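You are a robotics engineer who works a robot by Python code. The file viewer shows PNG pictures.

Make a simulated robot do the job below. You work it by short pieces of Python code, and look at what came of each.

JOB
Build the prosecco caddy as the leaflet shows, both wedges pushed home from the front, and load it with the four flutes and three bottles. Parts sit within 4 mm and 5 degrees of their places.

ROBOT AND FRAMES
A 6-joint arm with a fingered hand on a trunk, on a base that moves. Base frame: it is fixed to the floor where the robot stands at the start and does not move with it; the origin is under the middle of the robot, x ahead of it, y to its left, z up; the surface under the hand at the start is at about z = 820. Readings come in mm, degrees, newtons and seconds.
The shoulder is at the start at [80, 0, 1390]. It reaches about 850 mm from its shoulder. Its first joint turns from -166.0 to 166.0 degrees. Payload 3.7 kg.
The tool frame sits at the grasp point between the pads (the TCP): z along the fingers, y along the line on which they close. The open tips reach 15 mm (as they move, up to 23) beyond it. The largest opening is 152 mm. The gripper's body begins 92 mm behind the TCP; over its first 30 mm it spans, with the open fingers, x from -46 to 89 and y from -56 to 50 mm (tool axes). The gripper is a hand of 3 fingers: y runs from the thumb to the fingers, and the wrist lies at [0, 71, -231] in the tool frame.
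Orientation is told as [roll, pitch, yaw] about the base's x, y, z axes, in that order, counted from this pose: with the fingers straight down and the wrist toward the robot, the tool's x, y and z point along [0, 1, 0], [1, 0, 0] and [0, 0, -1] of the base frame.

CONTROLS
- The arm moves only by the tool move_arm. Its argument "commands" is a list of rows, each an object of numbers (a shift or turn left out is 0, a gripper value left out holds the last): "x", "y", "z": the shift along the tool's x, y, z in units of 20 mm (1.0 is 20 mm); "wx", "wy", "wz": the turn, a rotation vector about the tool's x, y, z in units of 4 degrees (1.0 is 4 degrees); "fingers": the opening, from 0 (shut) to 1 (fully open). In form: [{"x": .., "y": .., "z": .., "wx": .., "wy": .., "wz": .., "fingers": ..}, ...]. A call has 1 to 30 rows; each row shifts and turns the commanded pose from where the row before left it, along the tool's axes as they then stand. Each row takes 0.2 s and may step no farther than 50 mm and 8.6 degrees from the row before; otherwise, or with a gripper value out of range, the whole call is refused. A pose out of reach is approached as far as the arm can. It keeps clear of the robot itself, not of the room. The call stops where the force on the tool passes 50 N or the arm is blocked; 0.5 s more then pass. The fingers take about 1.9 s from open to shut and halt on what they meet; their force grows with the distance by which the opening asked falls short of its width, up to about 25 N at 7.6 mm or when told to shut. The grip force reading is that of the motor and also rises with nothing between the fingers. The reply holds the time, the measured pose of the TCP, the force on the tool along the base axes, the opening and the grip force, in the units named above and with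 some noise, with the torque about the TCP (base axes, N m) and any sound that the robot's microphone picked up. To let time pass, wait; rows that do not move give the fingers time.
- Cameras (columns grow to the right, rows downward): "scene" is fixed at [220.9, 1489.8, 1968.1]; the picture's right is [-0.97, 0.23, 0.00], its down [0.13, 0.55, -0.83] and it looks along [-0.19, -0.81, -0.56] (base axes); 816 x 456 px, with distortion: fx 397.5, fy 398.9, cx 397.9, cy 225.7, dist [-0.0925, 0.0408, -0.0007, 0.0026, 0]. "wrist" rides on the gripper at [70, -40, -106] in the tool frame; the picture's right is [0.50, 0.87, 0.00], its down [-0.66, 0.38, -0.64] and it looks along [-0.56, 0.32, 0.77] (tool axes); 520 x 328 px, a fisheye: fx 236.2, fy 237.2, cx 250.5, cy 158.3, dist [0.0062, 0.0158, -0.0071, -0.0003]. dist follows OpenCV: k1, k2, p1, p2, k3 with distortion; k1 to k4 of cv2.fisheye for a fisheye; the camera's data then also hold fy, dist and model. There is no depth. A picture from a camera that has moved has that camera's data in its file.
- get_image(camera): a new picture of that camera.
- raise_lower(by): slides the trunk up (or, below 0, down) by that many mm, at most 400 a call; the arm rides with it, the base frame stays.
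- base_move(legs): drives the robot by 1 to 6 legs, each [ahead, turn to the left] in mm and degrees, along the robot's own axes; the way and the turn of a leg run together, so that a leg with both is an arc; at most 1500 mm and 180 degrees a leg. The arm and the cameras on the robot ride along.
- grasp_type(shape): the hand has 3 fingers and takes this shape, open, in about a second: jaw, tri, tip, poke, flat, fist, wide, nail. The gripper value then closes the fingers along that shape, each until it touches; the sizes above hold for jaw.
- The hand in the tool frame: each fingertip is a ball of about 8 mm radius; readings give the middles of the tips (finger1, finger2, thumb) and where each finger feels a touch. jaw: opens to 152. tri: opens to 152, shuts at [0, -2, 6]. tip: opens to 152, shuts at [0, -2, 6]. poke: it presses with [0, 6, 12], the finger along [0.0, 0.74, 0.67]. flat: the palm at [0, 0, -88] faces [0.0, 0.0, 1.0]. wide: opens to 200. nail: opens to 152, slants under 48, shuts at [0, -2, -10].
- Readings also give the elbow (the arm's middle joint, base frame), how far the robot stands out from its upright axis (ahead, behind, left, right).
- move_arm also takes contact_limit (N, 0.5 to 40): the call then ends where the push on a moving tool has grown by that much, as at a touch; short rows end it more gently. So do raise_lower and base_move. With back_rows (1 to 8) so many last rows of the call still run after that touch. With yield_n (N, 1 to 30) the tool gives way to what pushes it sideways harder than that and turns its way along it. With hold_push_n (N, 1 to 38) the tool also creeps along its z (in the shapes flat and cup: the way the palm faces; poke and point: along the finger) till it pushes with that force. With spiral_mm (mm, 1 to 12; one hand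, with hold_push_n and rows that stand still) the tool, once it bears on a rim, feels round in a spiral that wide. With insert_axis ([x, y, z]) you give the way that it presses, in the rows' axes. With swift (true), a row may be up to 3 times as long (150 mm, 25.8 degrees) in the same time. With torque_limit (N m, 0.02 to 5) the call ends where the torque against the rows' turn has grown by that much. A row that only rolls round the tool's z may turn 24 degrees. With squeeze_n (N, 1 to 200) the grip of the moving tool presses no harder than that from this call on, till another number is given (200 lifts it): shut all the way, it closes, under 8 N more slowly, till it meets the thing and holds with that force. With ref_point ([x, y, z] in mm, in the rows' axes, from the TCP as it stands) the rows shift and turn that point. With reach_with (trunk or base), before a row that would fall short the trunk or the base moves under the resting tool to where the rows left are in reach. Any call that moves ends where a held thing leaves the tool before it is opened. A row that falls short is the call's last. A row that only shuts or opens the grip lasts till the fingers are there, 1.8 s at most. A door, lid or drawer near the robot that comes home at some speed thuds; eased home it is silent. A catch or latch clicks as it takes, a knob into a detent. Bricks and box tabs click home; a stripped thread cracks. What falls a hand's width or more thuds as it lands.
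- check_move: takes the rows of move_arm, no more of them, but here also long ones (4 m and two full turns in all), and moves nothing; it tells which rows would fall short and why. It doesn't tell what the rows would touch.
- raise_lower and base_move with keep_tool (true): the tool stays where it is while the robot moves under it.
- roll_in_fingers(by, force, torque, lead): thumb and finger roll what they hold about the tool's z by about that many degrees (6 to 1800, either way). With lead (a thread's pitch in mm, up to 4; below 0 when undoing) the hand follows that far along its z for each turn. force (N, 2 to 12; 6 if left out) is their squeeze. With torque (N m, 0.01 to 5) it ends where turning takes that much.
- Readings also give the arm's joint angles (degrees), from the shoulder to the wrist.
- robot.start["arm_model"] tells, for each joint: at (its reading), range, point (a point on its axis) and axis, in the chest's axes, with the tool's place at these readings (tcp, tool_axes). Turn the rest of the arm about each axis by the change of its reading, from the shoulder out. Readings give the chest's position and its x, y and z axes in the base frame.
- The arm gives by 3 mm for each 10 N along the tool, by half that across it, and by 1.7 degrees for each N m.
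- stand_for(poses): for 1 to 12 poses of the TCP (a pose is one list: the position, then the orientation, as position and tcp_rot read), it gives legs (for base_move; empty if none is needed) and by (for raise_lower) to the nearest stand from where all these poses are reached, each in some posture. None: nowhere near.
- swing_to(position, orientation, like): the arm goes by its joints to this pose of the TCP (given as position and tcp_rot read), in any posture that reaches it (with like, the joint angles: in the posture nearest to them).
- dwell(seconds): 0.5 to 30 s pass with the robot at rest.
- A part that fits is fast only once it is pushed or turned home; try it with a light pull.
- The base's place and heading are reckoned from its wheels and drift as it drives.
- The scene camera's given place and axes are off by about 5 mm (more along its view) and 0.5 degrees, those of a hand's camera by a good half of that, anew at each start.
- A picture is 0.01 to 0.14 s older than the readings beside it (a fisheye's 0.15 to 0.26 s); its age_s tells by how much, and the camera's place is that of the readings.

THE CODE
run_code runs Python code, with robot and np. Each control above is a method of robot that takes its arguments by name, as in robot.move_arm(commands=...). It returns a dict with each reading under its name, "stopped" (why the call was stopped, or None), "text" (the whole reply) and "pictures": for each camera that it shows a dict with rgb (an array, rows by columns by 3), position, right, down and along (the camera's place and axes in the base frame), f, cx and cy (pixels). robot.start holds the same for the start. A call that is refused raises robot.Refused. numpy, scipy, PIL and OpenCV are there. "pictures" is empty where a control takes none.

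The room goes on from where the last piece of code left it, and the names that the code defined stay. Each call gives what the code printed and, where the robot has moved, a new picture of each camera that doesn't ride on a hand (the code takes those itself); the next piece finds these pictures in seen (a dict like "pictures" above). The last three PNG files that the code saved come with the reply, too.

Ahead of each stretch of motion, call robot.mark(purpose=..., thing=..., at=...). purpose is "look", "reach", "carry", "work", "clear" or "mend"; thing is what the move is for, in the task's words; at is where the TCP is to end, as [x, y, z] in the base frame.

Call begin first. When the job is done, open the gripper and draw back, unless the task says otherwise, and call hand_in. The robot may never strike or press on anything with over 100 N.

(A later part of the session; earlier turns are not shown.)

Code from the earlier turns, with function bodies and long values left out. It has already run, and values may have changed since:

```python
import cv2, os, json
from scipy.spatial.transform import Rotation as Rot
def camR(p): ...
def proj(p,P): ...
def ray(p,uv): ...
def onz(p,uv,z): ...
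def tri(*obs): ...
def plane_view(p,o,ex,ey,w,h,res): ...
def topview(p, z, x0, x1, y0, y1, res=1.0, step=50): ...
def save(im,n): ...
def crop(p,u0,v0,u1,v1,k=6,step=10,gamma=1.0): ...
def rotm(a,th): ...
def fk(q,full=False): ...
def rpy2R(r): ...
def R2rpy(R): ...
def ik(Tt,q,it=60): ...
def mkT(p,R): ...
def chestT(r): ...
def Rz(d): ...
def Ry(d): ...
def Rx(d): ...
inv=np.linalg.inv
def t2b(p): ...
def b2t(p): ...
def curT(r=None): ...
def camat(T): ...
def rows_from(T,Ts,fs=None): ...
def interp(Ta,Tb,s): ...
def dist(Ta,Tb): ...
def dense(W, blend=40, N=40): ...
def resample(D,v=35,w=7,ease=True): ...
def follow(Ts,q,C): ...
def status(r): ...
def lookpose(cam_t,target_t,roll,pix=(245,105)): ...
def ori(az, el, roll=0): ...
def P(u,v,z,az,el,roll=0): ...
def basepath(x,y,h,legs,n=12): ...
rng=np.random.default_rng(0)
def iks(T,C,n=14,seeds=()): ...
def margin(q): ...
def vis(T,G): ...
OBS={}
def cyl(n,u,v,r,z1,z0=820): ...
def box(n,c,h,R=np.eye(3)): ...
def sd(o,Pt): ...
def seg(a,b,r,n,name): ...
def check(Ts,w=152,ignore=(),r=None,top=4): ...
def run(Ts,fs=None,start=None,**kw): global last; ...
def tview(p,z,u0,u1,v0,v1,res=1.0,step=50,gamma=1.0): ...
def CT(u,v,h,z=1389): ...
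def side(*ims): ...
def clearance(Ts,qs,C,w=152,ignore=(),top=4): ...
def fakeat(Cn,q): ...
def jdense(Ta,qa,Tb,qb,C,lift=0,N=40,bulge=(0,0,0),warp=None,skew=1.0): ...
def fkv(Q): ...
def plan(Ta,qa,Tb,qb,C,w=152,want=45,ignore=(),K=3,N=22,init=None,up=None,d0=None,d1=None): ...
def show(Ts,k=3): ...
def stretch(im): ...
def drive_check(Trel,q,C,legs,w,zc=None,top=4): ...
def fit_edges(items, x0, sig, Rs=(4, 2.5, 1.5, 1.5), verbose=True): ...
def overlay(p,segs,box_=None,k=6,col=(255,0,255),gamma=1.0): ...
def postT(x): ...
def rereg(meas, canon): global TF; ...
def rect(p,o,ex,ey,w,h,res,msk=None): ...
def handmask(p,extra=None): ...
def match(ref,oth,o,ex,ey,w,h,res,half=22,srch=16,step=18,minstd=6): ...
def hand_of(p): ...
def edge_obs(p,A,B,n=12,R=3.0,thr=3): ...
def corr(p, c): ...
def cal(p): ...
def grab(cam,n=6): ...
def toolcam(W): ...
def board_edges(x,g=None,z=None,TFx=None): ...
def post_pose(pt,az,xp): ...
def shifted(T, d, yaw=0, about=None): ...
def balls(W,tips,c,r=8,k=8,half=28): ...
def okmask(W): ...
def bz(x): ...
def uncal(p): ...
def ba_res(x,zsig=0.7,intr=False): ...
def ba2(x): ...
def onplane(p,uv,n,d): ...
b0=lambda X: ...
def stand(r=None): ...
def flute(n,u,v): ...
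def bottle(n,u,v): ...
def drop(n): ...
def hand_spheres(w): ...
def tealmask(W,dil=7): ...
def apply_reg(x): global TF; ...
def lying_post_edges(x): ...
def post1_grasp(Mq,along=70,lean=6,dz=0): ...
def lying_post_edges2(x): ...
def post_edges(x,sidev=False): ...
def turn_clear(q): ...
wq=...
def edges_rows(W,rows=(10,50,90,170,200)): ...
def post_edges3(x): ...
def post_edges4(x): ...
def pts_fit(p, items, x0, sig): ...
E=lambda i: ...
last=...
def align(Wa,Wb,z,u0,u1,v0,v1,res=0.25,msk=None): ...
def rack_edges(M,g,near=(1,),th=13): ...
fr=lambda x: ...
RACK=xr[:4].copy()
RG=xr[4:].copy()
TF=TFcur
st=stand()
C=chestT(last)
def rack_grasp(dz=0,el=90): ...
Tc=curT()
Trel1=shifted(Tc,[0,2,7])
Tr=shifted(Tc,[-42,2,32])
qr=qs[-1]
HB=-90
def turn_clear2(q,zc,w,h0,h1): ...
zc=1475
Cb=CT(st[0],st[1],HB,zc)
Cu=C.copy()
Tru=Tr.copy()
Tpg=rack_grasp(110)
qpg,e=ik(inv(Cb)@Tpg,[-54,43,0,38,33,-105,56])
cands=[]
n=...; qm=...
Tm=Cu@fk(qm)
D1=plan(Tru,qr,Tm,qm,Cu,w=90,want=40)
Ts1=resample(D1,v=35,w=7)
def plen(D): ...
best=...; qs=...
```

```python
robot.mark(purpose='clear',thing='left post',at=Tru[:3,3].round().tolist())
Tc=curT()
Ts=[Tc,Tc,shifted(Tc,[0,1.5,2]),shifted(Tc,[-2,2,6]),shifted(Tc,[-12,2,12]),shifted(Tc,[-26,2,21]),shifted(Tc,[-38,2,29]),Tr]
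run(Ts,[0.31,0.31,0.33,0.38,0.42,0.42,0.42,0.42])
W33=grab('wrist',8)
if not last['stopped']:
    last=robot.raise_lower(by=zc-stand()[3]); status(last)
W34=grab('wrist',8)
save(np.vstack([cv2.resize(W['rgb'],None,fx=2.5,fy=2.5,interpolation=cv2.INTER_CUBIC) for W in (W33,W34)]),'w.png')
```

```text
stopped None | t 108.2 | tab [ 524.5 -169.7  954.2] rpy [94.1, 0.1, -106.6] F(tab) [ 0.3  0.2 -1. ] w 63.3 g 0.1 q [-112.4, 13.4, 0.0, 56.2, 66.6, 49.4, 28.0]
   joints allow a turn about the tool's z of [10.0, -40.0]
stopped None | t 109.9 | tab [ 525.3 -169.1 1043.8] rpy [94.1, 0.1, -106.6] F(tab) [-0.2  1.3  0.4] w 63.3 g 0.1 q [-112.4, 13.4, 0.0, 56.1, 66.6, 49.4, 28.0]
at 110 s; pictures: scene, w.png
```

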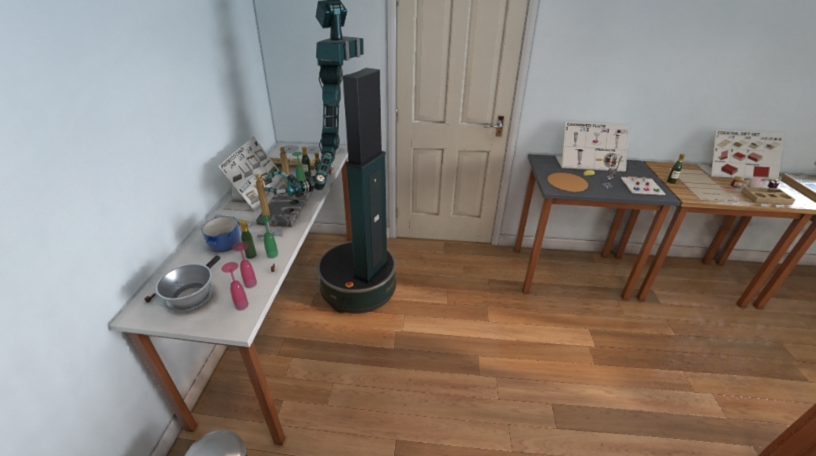

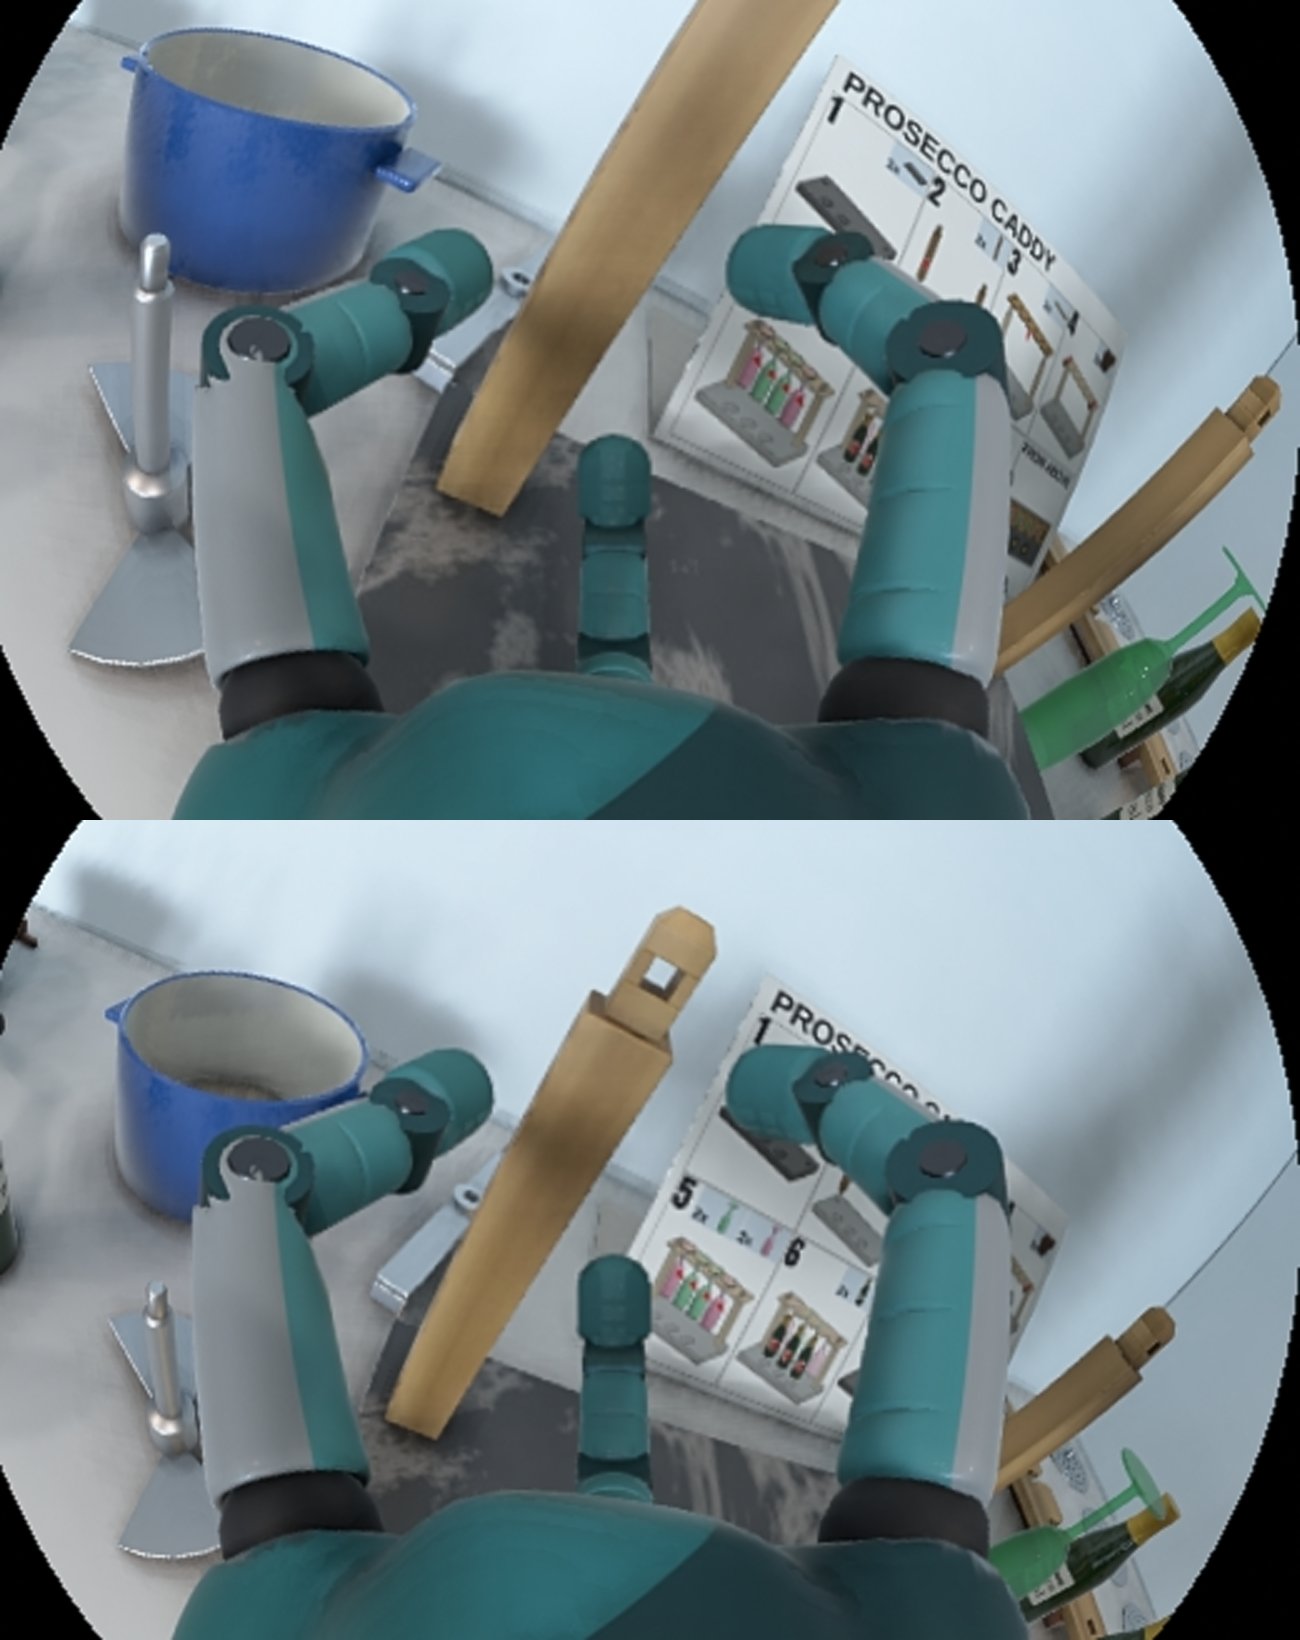

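```python
def fview(p,u,v0,v1,z0,z1,res=0.1,step=5,gamma=1.0):
    im=plane_view(p,t2b([u,v1,z1]),-TF[:3,1],[0,0,-1],v1-v0,z1-z0,res).copy()
    if gamma!=1: im=(255*(im/255.)**gamma).astype(np.uint8)
    for z in np.arange(np.ceil(z0/step)*step,z1,step):
        r=int(round((z1-z)/res)); cv2.putText(im,str(int(z)),(2,r+4),0,0.4,(255,0,0),1)
        for y in np.arange(np.ceil(v0/step)*step,v1,step): cv2.drawMarker(im,(int(round((v1-y)/res)),r),(255,0,0),cv2.MARKER_CROSS,4,1)
    for y in np.arange(np.ceil(v0/step)*step,v1,step): cv2.putText(im,str(int(y)),(int(round((v1-y)/res))-15,12),0,0.4,(255,0,0),1)
    return im
save(side(fview(W34,574.2-8.8,-190,-135,1050,1120,0.08),fview(W34,575-8.8,-525,-460,1050,1120,0.08,10)),'a.png'); print(b2t(W34['position']))
```

```text
[ 409.56066173 -136.45926816 1109.96817021]
at 110 s; pictures: a.png
```

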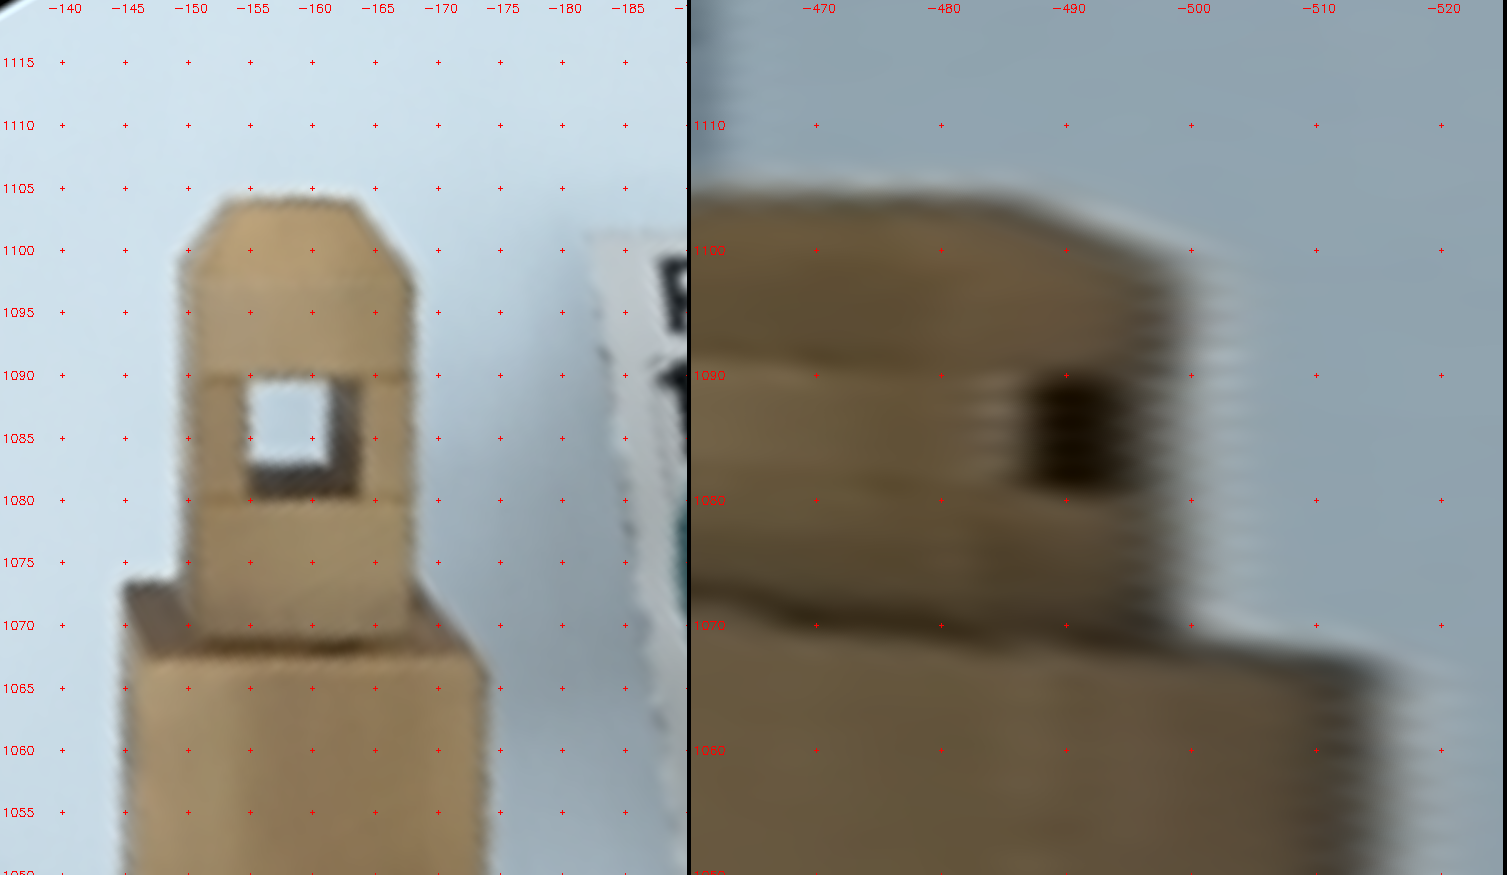

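```python
import inspect
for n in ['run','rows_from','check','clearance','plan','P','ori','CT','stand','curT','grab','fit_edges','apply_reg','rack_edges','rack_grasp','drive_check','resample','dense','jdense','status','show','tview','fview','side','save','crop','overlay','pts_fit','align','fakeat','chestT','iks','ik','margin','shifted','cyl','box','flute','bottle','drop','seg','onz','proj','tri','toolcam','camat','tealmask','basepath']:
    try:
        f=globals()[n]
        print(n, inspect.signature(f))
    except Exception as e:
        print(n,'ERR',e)
print(len(Ts1), stand(), TF)
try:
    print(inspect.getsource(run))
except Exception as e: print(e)
```

```text
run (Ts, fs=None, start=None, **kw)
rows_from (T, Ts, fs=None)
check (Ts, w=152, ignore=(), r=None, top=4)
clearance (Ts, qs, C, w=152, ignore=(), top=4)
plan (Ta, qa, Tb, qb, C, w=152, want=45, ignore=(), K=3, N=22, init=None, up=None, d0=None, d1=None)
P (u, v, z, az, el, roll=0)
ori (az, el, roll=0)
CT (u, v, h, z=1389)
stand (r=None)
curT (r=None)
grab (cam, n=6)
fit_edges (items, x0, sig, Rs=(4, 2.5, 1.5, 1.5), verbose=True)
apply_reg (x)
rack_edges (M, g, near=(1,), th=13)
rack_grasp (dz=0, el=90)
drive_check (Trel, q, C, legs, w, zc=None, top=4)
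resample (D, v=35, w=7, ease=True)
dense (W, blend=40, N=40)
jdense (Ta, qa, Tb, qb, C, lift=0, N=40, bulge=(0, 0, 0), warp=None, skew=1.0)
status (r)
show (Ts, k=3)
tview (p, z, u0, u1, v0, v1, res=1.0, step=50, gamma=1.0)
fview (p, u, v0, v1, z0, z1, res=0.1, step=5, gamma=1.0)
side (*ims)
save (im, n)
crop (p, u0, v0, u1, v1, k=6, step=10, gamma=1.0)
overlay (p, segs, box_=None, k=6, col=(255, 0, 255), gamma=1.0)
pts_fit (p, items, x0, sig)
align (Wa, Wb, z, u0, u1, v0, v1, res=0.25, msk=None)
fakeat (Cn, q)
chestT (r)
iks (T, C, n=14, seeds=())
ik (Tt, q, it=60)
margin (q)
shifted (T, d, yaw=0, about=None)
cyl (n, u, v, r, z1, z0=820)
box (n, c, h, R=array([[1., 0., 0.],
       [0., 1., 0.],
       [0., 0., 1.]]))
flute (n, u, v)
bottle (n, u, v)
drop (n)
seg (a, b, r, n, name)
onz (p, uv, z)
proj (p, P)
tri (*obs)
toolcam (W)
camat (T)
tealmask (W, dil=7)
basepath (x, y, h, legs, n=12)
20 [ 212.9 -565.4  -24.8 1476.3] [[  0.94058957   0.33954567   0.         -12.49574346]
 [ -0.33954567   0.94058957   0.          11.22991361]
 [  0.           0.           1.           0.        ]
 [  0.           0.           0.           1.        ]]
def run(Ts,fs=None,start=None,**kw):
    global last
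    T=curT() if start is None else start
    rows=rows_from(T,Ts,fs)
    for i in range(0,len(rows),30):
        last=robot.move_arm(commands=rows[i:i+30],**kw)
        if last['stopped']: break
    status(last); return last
at 110 s; pictures: none, as the robot has not moved
```

```python
print(OBS.keys())
show(Ts1,2)
print(check(Ts1,w=100))
```

```text
dict_keys(['table', 'wall', 'board', 'leaflet', 'fluteGR', 'bottleR1', 'bottleR2', 'fluteGL', 'bottleL', 'fluteP1', 'fluteP2', 'pot', 'colander', 'colhandle', 'pothandle', 'fluteGRfoot', 'fluteGRstem', 'bottleR2neck', 'bottleR1neck', 'fluteGLfoot', 'fluteGLstem', 'bottleLneck', 'fluteP1foot', 'fluteP1stem', 'fluteP2foot', 'fluteP2stem', 'postR', 'rack', 'paddle', 'paddleshaft', 'postL'])
[[520, -165, 1051], [507, -146, 1085], [510, -126, 1124], [532, -111, 1170], [577, -119, 1217], [617, -153, 1214], [642, -188, 1187], [656, -222, 1153], [659, -252, 1119], [652, -273, 1094]]
rows 20 ikerr 0.0 margin 6.0 maxdq 17.0 qend [ -53.   18.    0.  106.   49. -106.   65.] [('postL', (25, 'finger', 0)), ('column', (37, 'elbow', 2)), ('postR', (50, 'elbow', 19)), ('bottleR1neck', (114, 'upper', 14))]
[[-113.05732436   12.7969905     0.           58.20390872   65.82046428   49.09565454   29.51323167]
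 [-113.7543716    11.67054525    0.           62.90401306   65.2814492    47.43135445   31.5353437 ]
 [-113.79732026   10.27424143    0.           69.0133048    64.62805113   44.23190408   34.69668379]
 [-112.84518747    8.99205356    0.           75.00737015   64.02229035   39.87825452   38.3677047 ]
 [-110.84742974    7.81302101    0.           81.00330716   63.43054631   34.21025332   42.56110171]
 [-107.66750825    6.75318833    0.           87.11335213   62.76998802   26.93407738   47.39429452]
 [-102.94108161    5.84716163    0.           93.53746879   61.87202277   17.35921963   53.13044683]
 [ -95.97083205    5.21801177    0.          100.42321712   58.83219059    4.21001275   61.69170945]
 [ -86.89586698    5.20226861    0.          106.89916923   61.21038234  -12.52035897   64.50344039]
 [ -78.67929207    5.87421094    0.          111.07633778   59.14897404  -28.05681763   69.49526498]
 [ -72.46227407    6.85734127    0.          113.23899312   57.61478173  -40.54931667   71.97012278]
 [ -67.59696542    7.99484784    0.          114.24213944   56.22570975  -51.1713909    73.11715643]
 [ -63.67705295    9.23538249    0.          114.4574414    54.93745453  -60.65965183   73.36050784]
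 [ -60.486434     10.57649826    0.          114.06472695   53.71536257  -69.40610319   72.93478567]
 [ -57.92742881   11.98283242    0.          113.16966127   52.57668335  -77.6070762    71.9669309 ]
 [ -55.93004978   13.44241358    0.          111.83900759   51.52560431  -85.36322435   70.56065492]
 [ -54.44331971   14.92998134    0.          110.13856391   50.57765055  -92.71909472   68.81065824]
 [ -53.41512568   16.41930436    0.          108.13585043   49.74829813  -99.69492778   66.80966518]
 [ -52.96494156   17.37723105    0.          106.70503645   49.28776854 -104.03433161   65.4182609 ]
 [ -52.81251697   17.81550544    0.          106.00803363   49.05975276 -105.97807876   64.75191376]]
at 110 s; pictures: none, as the robot has not moved
```

```python
robot.mark(purpose='reach',thing='rack',at=rack_grasp()[:3,3].round(0).tolist())
n=len(Ts1); fs=[np.interp(i,[0,5,n-3],[63,63,132])/152 for i in range(n)]
rows=rows_from(curT(),Ts1,fs)
print(max(np.linalg.norm([r['wx'],r['wy'],r['wz']])*4 for r in rows),max(np.linalg.norm([r['x'],r['y'],r['z']])*20 for r in rows))
mx=max(np.linalg.norm([r['wx'],r['wy'],r['wz']])*4 for r in rows)
run(Ts1,fs,swift=bool(mx>8.5))
print(stand())
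Trel=inv(chestT(last))@curT()
drive_check(Trel,np.array(last['joint angles']),chestT(last),[[0,-90-stand()[2]]],130)
W35=grab('wrist'); save(W35['rgb'],'w.png')
```

```text
6.849688126455957 33.32002470602121
stopped None | t 114.4 | tab [ 649.9 -275.6 1090.8] rpy [38.4, -7.1, -50.9] F(tab) [ 0.7 -0.1  0.4] w 131.5 g 0.1 q [-52.8, 18.1, 0.0, 106.0, 49.3, -106.3, 64.9]
   joints allow a turn about the tool's z of [100.0, -10.0]
[ 212.8 -565.7  -24.8 1476.3]
drive end [ 213. -566.  -90.] [('leaflet', (43, 'finger', -57)), ('colU', (45, '', -90)), ('postR', (46, 'elbow', -31)), ('column', (82, 'upper', -31))]
at 114 s; pictures: scene, w.png
```

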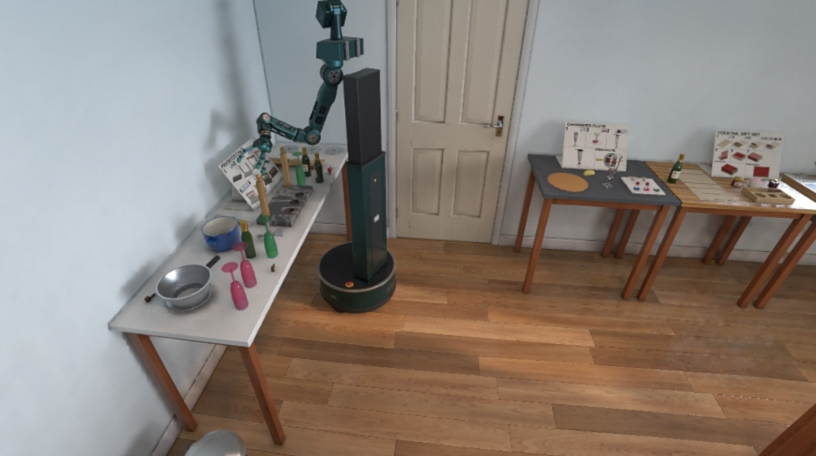

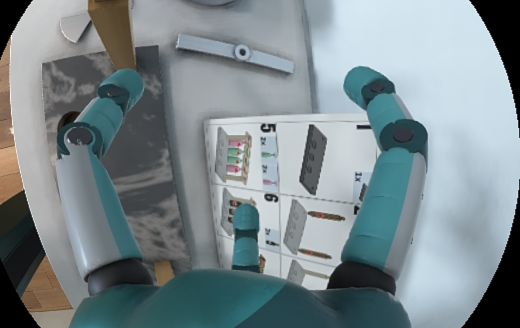

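```python
last=robot.base_move(legs=[[0,float(-90-stand()[2])]]); status(last); print(stand())
W36=grab('wrist'); save(cv2.resize(W36['rgb'],None,fx=2,fy=2,interpolation=cv2.INTER_CUBIC),'w.png')
x0=np.r_[RACK,RG]
save(overlay(W36,fr(x0),k=4),'o.png')
```

```text
stopped None | t 117.8 | tab [ 652.9 -849.4 1090.1] rpy [38.1, -7.4, -117.6] F(tab) [-0.4  0.2  0.5] w 131.6 g 0.1 q [-53.1, 18.0, 0.0, 106.3, 48.8, -106.2, 65.4]
[ 213.3 -565.7  -91.1 1476.2]
at 118 s; pictures: scene, w.png, o.png
```

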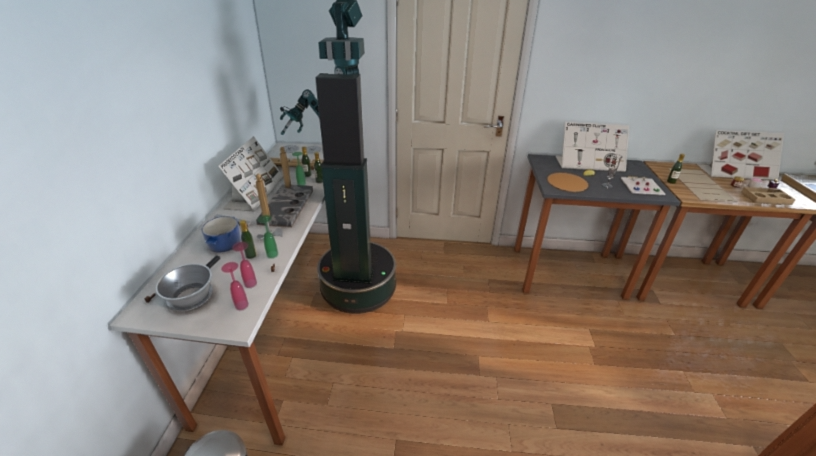

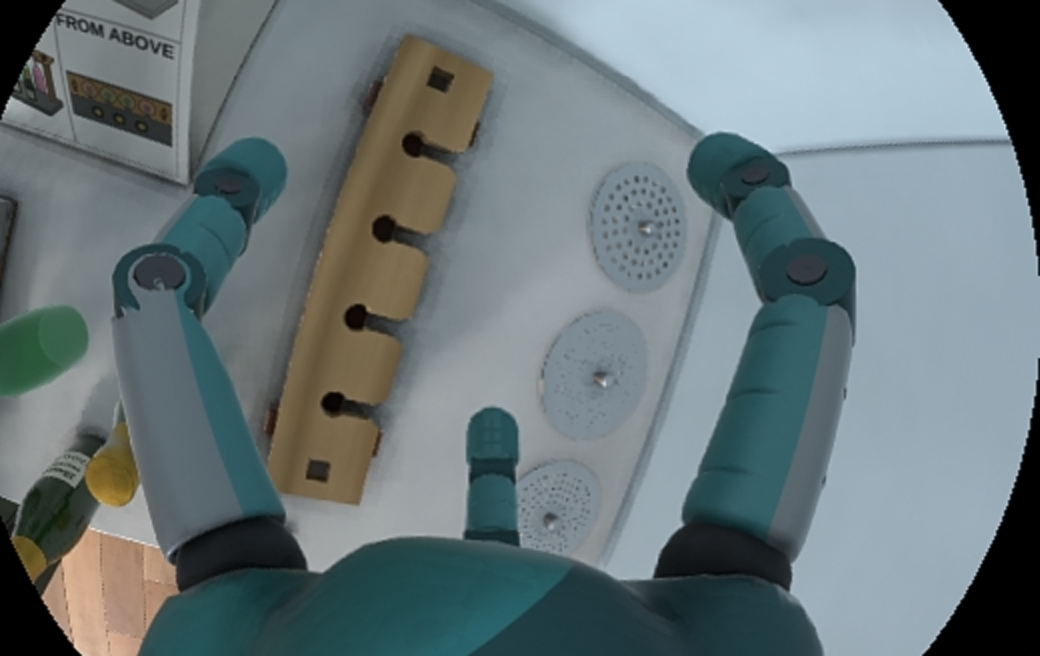

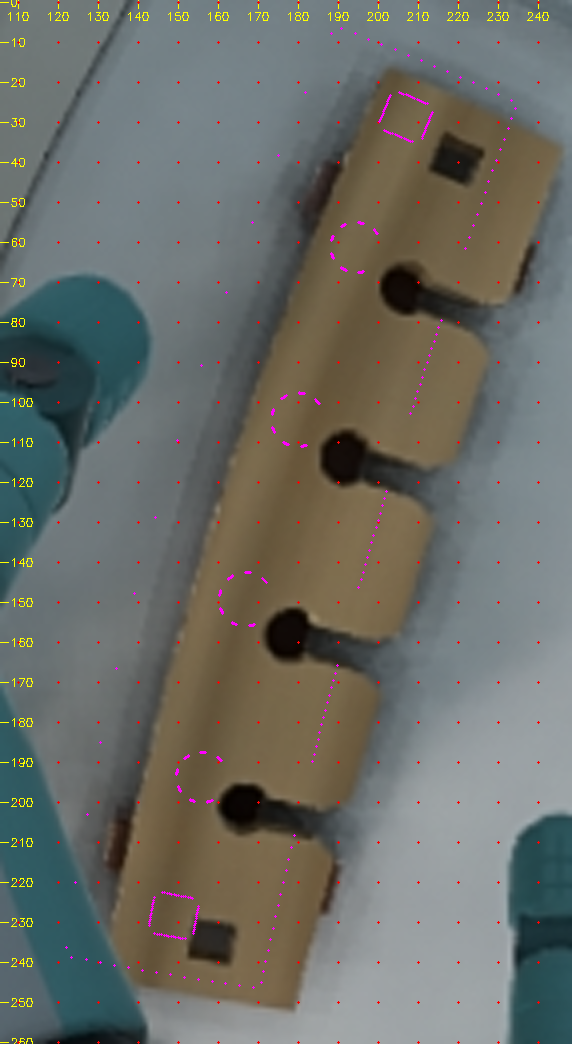

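```python
for uv in [(219.5,39),(206,72),(191.5,114),(178,158),(166,201),(158,235)]:
    print(b2t(onz(W36,uv,854)).round(1))
W36['_ok']=np.ones((328,520),bool); W36['_ok'][225:,:145]=False
pts=np.array([b2t(onz(W36,uv,854)) for uv in [(219.5,39),(206,72),(191.5,114),(178,158),(166,201),(158,235)]])
c=pts.mean(0); th=np.degrees(np.arctan2(*(pts[0]-pts[-1])[[1,0]]))
x36=fit_edges([(W36,fr)],np.r_[c[0],c[1],th,854,RG],[10,10,3,1,3,2,3,1,2,2],Rs=(3,2,1.5))
save(overlay(W36,fr(x36),k=4),'o.png')
```

```text
[[ 814.7 -860.   854. ]]
[[ 753.3 -857.2  854. ]]
[[ 683.  -855.7  854. ]]
[[ 612.4 -854.1  854. ]]
[[ 541.3 -851.8  854. ]]
[[ 480.4 -850.3  854. ]]
Traceback (most recent call last):
  File "code98", line 5, in <module>
    c=pts.mean(0); th=np.degrees(np.arctan2(*(pts[0]-pts[-1])[[1,0]]))
                                             ~~~~~~~~~~~~~~~~^^^^^^^
IndexError: index 1 is out of bounds for axis 0 with size 1
at 118 s; pictures: none, as the robot has not moved
```

```python
pts=pts.reshape(-1,3)
c=pts.mean(0); th=np.degrees(np.arctan2(*(pts[0]-pts[-1])[[1,0]]))
x36=fit_edges([(W36,fr)],np.r_[c[0],c[1],th,854,RG],[10,10,3,1,3,2,3,1,2,2],Rs=(3,2,1.5))
save(overlay(W36,fr(x36),k=4),'o.png')
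x36b=fit_edges([(W36,fr)],np.r_[c[0],c[1],th,854,RG[:2],165.4,RG[3:]],[10,10,3,10,3,2,.01,1,2,2],Rs=(3,2,1.5))
```

```text
fit [ 647.49 -855.79   -1.58  853.82  193.82   41.92  166.89    9.2    35.68  107.05] sd [0.12 0.19 0.05 0.97 0.57 0.17 0.5  0.15 0.26 0.39] rms px 0.26 n 103
fit [ 647.56 -855.26   -1.58  856.99  192.15   41.53  165.4     9.14   35.4   106.29] sd [0.12 0.13 0.05 0.5  0.36 0.14 0.01 0.15 0.24 0.31] rms px 0.28 n 104
at 118 s; pictures: o.png
```

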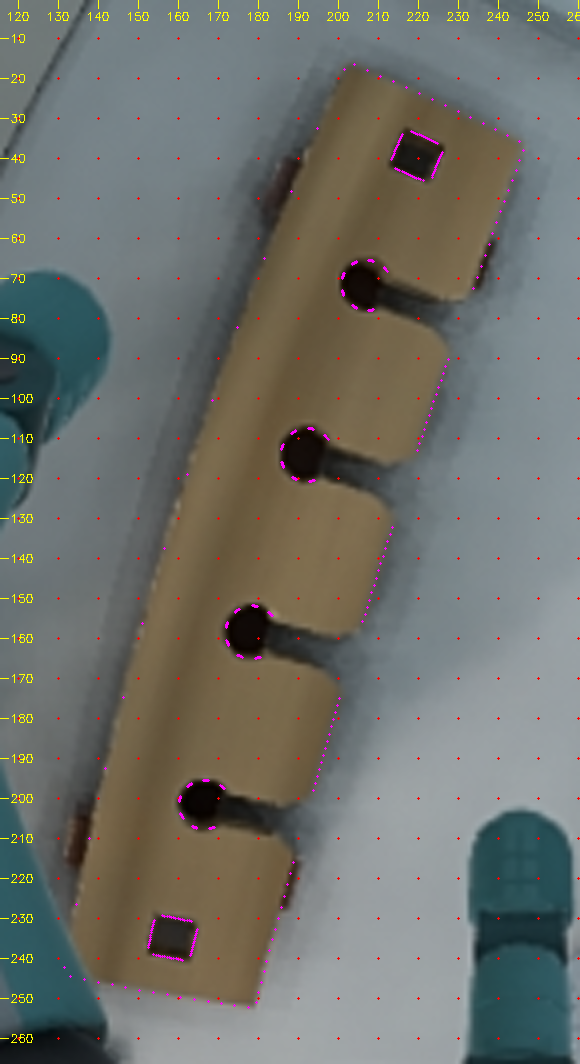

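```python
def M2(u,v,th): return mkT([u,v,0],Rz(th))
TF=TF@M2(x36b[0],x36b[1],x36b[2])@inv(M2(RACK[0],RACK[1],RACK[2]))
RACK[3]=856.0; RG=x36b[4:].copy()
print(stand(), b2t(curT()[:3,3]))
for dz in (120,110,100,90,80):
    Ts=resample(dense([curT(),rack_grasp(dz)]),v=30,w=7); print(dz); qs=check(Ts,w=132)
```

```text
[ 215.3 -555.1  -89.7 1476.2] [ 661.71488373 -827.9500478  1090.1       ]
120
rows 8 ikerr 0.0 margin 3.0 maxdq 14.0 qend [ -57.   45.    0.   39.   34. -106.   60.] [('column', (82, 'upper', 0)), ('rack', (100, 'finger', 7)), ('bottleR2', (104, 'thumb', 7)), ('bottleR2neck', (113, 'thumbmid', 4))]
110
rows 8 ikerr 0.0 margin 4.0 maxdq 14.0 qend [ -57.   47.    0.   34.   34. -103.   58.] [('column', (82, 'upper', 0)), ('rack', (90, 'finger', 7)), ('bottleR2', (104, 'thumb', 6)), ('bottleR2neck', (112, 'thumbbase', 4))]
100
rows 8 ikerr 0.0 margin 3.0 maxdq 15.0 qend [-57.  48.   0.  28.  33. -99.  56.] [('rack', (80, 'finger', 7)), ('column', (82, 'upper', 0)), ('bottleR2', (104, 'thumbmid', 7)), ('bottleR2neck', (110, 'thumbbase', 4))]
90
rows 8 ikerr 0.0 margin -9.0 maxdq 19.0 qend [-57.  53.   0.  16.  33. -93.  52.] [('rack', (70, 'finger', 7)), ('column', (82, 'upper', 0)), ('bottleR2', (103, 'thumbmid', 6)), ('table', (104, 'finger', 7))]
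80
rows 8 ikerr 5.0 margin -23.0 maxdq 28.0 qend [-57.  58.   0.   2.  33. -85.  47.] [('rack', (60, 'finger', 7)), ('column', (82, 'upper', 0)), ('table', (94, 'finger', 7)), ('bottleR2', (102, 'thumbmid', 5))]
at 118 s; pictures: none, as the robot has not moved
```

```python
robot.mark(purpose='reach',thing='rack',at=rack_grasp()[:3,3].round(0).tolist())
Ts=resample(dense([curT(),rack_grasp(118)]),v=30,w=7)
run(Ts,[135/152]*len(Ts))
W37=grab('wrist'); W37['_ok']=tealmask(W37)
x37=fit_edges([(W37,fr)],np.r_[RACK,RG],[5,5,2,5,3,2,.01,1,2,2],Rs=(4,2,1.5))
save(overlay(W37,fr(x37),box_=(0,0,520,328),k=2),'o.png')
```

```text
stopped None | t 119.8 | tab [ 658.8 -850.4  969.1] rpy [0.1, -0.2, -111.6] F(tab) [-0.4  0.2 -0.1] w 134.8 g 0.0 q [-56.9, 45.7, 0.0, 38.2, 34.1, -105.0, 60.4]
   joints allow a turn about the tool's z of [110.0, -10.0]
fit [ 655.84 -833.51   -0.35  856.02  190.61   41.04  165.4     8.71   35.34  106.23] sd [0.35 0.12 0.06 0.81 0.76 0.17 0.01 0.27 0.22 0.59] rms px 0.39 n 67
at 120 s; pictures: scene, o.png
```

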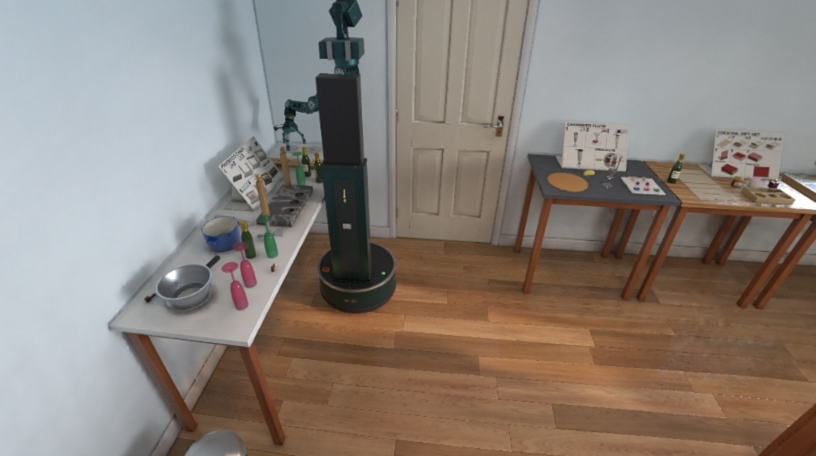

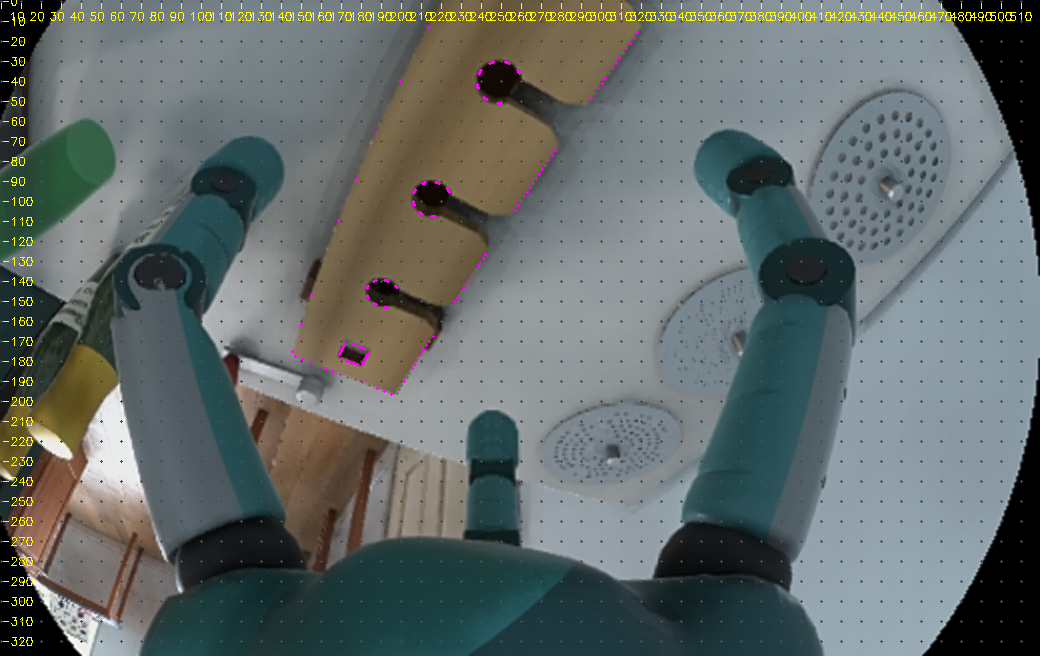

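```python
last=robot.raise_lower(by=-102); status(last); print(stand())
W38=grab('wrist'); W38['_ok']=tealmask(W38)
x38=fit_edges([(W38,fr)],np.r_[x37[:4],RG],[5,5,2,5,.5,.1,.01,.1,.1,.1],Rs=(5,3,1.5))
save(overlay(W38,fr(x38),box_=(0,0,520,328),k=2),'o.png')
print({k:last[k] for k in last if 'finger' in k or 'thumb' in k or 'touch' in k})
```

```text
stopped None | t 121.7 | tab [ 658.  -849.3  866.7] rpy [0.1, -0.1, -111.6] F(tab) [-0.1  0.5  0.9] w 134.8 g 0.1 q [-56.9, 45.8, 0.0, 37.9, 34.1, -104.8, 60.2]
[ 215.2 -555.9  -89.6 1374.2]
fit [ 655.42 -834.51   -0.32  854.48  191.75   41.36  165.4     9.04   35.47  106.29] sd [0.23 0.07 0.05 0.23 0.53 0.1  0.01 0.13 0.11 0.1 ] rms px 0.34 n 57
{'fingertips': [[65.7, 38.1, 6.6], [-65.1, 38.4, 5.5], [0.1, -76.0, 6.2]]}
at 122 s; pictures: scene, o.png
```

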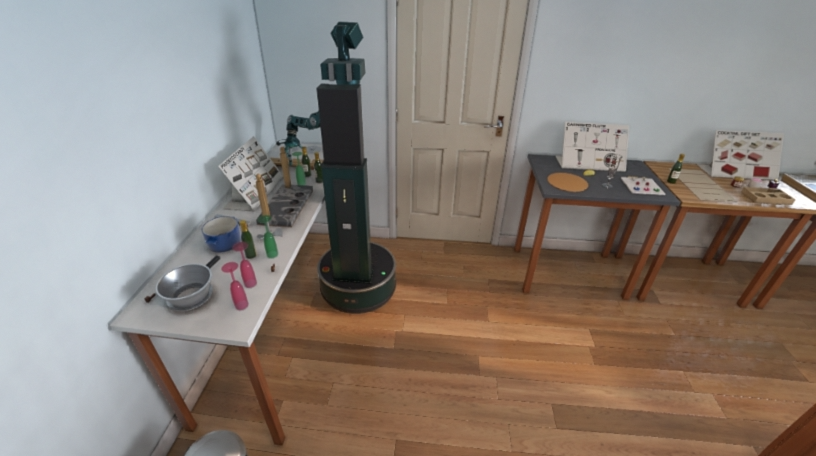

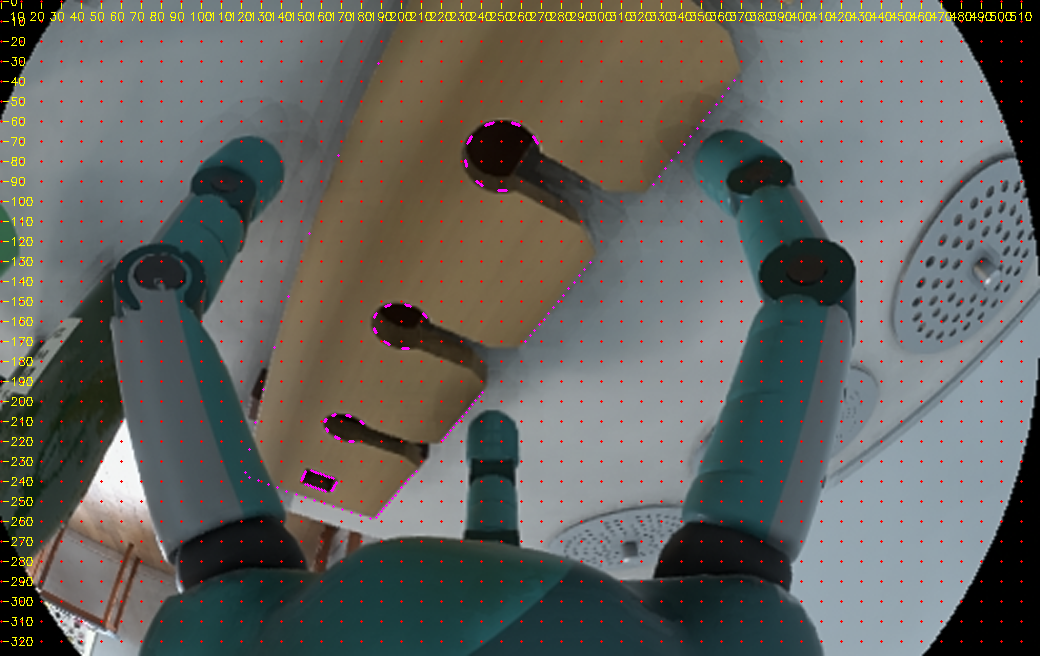

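```python
save(crop(W38,220,50,310,120,k=10,gamma=0.6),'c.png')
RK=x38[:4].copy()
R_=ori(0,90); G=TF@mkT([RK[0],RK[1],RK[3]-6.5],Rz(RK[2]))@mkT(-R_@[0,-16.3,1],R_)
T0=curT(); Ts=[interp(T0,G,s) for s in (0.35,0.75,1.0)]
check(Ts,w=135,ignore=('rack',))
run(Ts,[135/152,133/152,131/152],squeeze_n=13)
last=robot.move_arm(commands=[{'fingers':118/152},{'fingers':108/152},{},{},{}],squeeze_n=13); status(last)
print(last['fingertips'])
W39=grab('wrist'); W39['_ok']=tealmask(W39)
x39=fit_edges([(W39,fr)],np.r_[x38[:4],RG],[5,5,2,5,.5,.1,.01,.1,.1,.1],Rs=(5,3,1.5))
save(overlay(W39,fr(x39),box_=(0,0,520,328),k=2),'o.png')
```

```text
rows 3 ikerr 1214.1 margin -23.0 maxdq 51.0 qend [-137.   12.    0.    2.    7.  -53.   34.] [('table', (-51, 'fore', 0)), ('column', (-20, 'wrist', 2)), ('board', (-11, 'wrist', 1)), ('fluteGR', (-9, 'wrist', 0))]
stopped None | t 122.8 | tab [ 655.4 -850.4  847.5] rpy [0.1, 0.3, -111.1] F(tab) [-0.3 -2.2  0.6] w 128.6 g 0.0 q [-56.5, 48.6, 0.0, 27.7, 33.3, -99.4, 55.4]
   touch [[58.8, 27.5, 8.0], None, None]
   joints allow a turn about the tool's z of [110.0, 0.0]
stopped None | t 125.6 | tab [ 656.5 -851.5  847.8] rpy [0.2, 0.3, -111.1] F(tab) [-0.9 -0.8  0.3] w 106.2 g 4.3 q [-56.4, 48.6, 0.0, 28.0, 33.3, -99.7, 55.4]
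   mean force [0.08, -0.01, 0.3]
   touch [[51.5, 22.9, 6.7], [-50.2, 21.8, 6.7], [-0.1, -60.4, 3.6]]
   joints allow a turn about the tool's z of [110.0, 0.0]
[[51.8, 29.5, 7.6], [-49.7, 29.5, 6.4], [-0.2, -67.0, 5.9]]
fit [ 654.62 -832.28   -0.43  852.7   191.68   41.42  165.4     9.11   35.44  106.3 ] sd [0.24 0.1  0.06 0.22 0.65 0.12 0.01 0.1  0.1  0.1 ] rms px 0.52 n 43
at 126 s; pictures: scene, c.png, o.png
```

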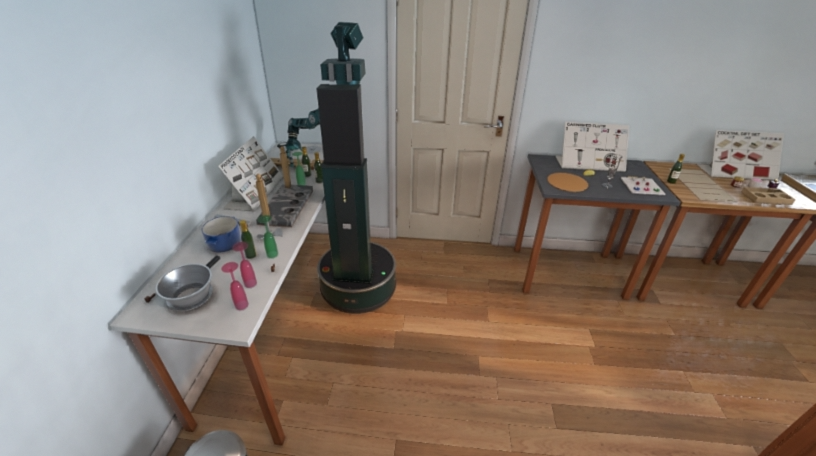

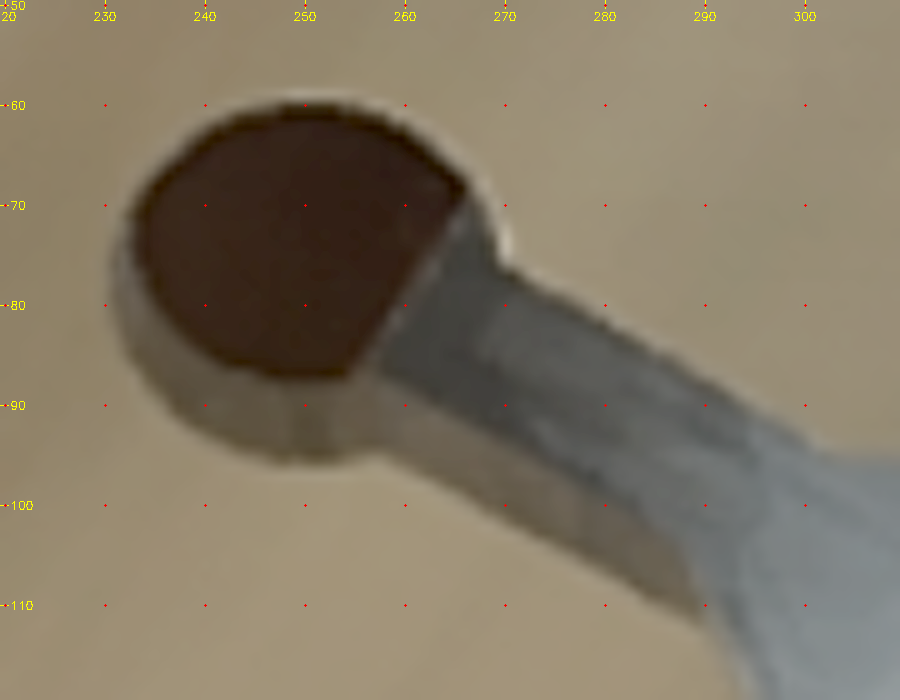

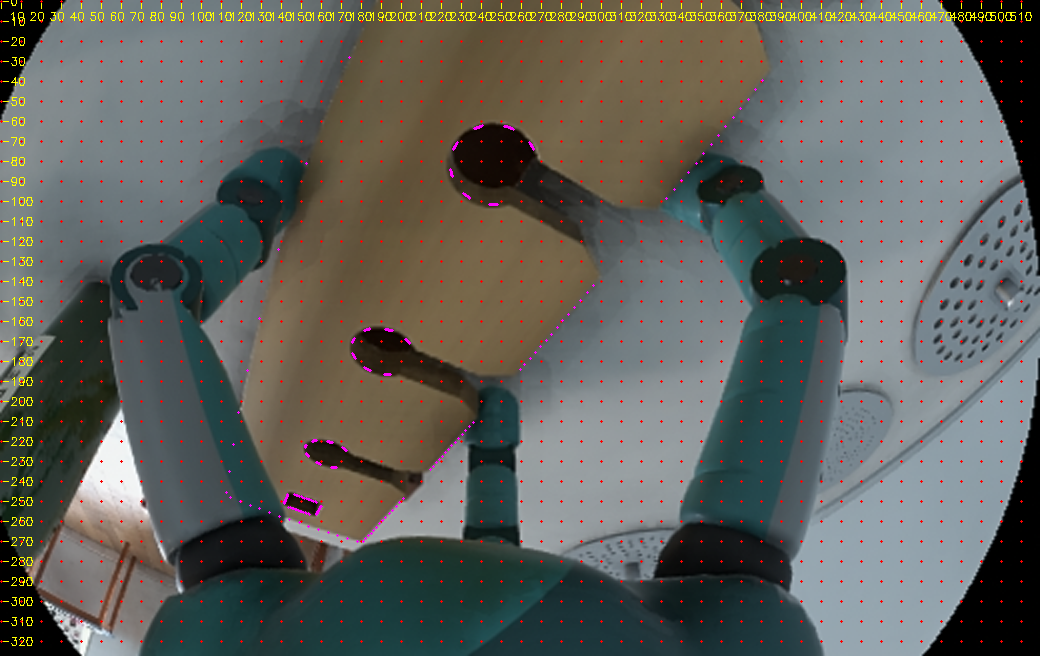

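```python
am=robot.start['arm_model']
Rr=Rot.from_matrix(np.array(am['tool_axes']).T).as_matrix()
T0=mkT(am['tcp'],Rr); T0_KEEP=T0.copy()
print(dist(chestT(last)@fk(np.array(last['joint angles'])),curT()))
# thickness: lower edge of the slot's wall
Mr=TF@mkT([x38[0],x38[1],x38[3]],Rz(x38[2]))
A=inv(Mr)@np.r_[onz(W38,(270,101),x38[3]).ravel(),1]; print('upper edge',A.round(1))
B=inv(Mr)@np.r_[onz(W38,(285,109),x38[3]).ravel(),1]; print('upper edge',B.round(1))
for t in (8,9,10,11,12,13,14):
    print(t,(inv(Mr)@np.r_[onz(W38,(270,93.7),x38[3]-t).ravel(),1]).round(1),(inv(Mr)@np.r_[onz(W38,(262,89.5),x38[3]-t).ravel(),1]).round(1))
print('other edge',(inv(Mr)@np.r_[onz(W38,(280,81.7),x38[3]).ravel(),1]).round(1))
```

```text
(np.float64(1.752893158895658), np.float64(0.08353005743818195))
upper edge [ 28.8 -16.9   0.    1. ]
upper edge [ 29.  -27.4   0.    1. ]
8 [ 30.  -16.9  -8.    1. ] [ 29.9 -11.2  -8.    1. ]
9 [ 29.6 -17.2  -9.    1. ] [ 29.5 -11.5  -9.    1. ]
10 [ 29.3 -17.5 -10.    1. ] [ 29.2 -11.8 -10.    1. ]
11 [ 28.9 -17.8 -11.    1. ] [ 28.8 -12.  -11.    1. ]
12 [ 28.6 -18.1 -12.    1. ] [ 28.5 -12.3 -12.    1. ]
13 [ 28.2 -18.4 -13.    1. ] [ 28.1 -12.6 -13.    1. ]
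14 [ 27.9 -18.7 -14.    1. ] [ 27.8 -12.8 -14.    1. ]
other edge [ 41.9 -15.2   0.    1. ]
at 126 s; pictures: none, as the robot has not moved
```

```python
robot.mark(purpose='carry',thing='rack',at=t2b([558,-326.8,1075]).round(0).tolist())
last=robot.move_arm(commands=[{'fingers':102/152},{},{}],squeeze_n=12); status(last); print(last['fingertips'])
W40=grab('wrist'); save(cv2.resize(W40['rgb'],None,fx=2,fy=2,interpolation=cv2.INTER_CUBIC),'w.png')
```

```text
stopped None | t 126.9 | tab [ 656.6 -851.3  848.1] rpy [0.1, 0.4, -111.1] F(tab) [0.  0.4 1.7] w 105.0 g 3.3 q [-56.4, 48.7, 0.0, 27.7, 33.3, -99.7, 55.3]
   mean force [0.06, -0.33, 0.81]
   touch [[52.4, 23.2, 7.2], [-50.6, 22.6, 6.7], [0.4, -61.5, 1.2]]
   joints allow a turn about the tool's z of [110.0, 0.0]
[[51.6, 29.0, 6.9], [-49.7, 29.5, 6.4], [-1.0, -67.7, 6.1]]
at 127 s; pictures: scene, w.png
```

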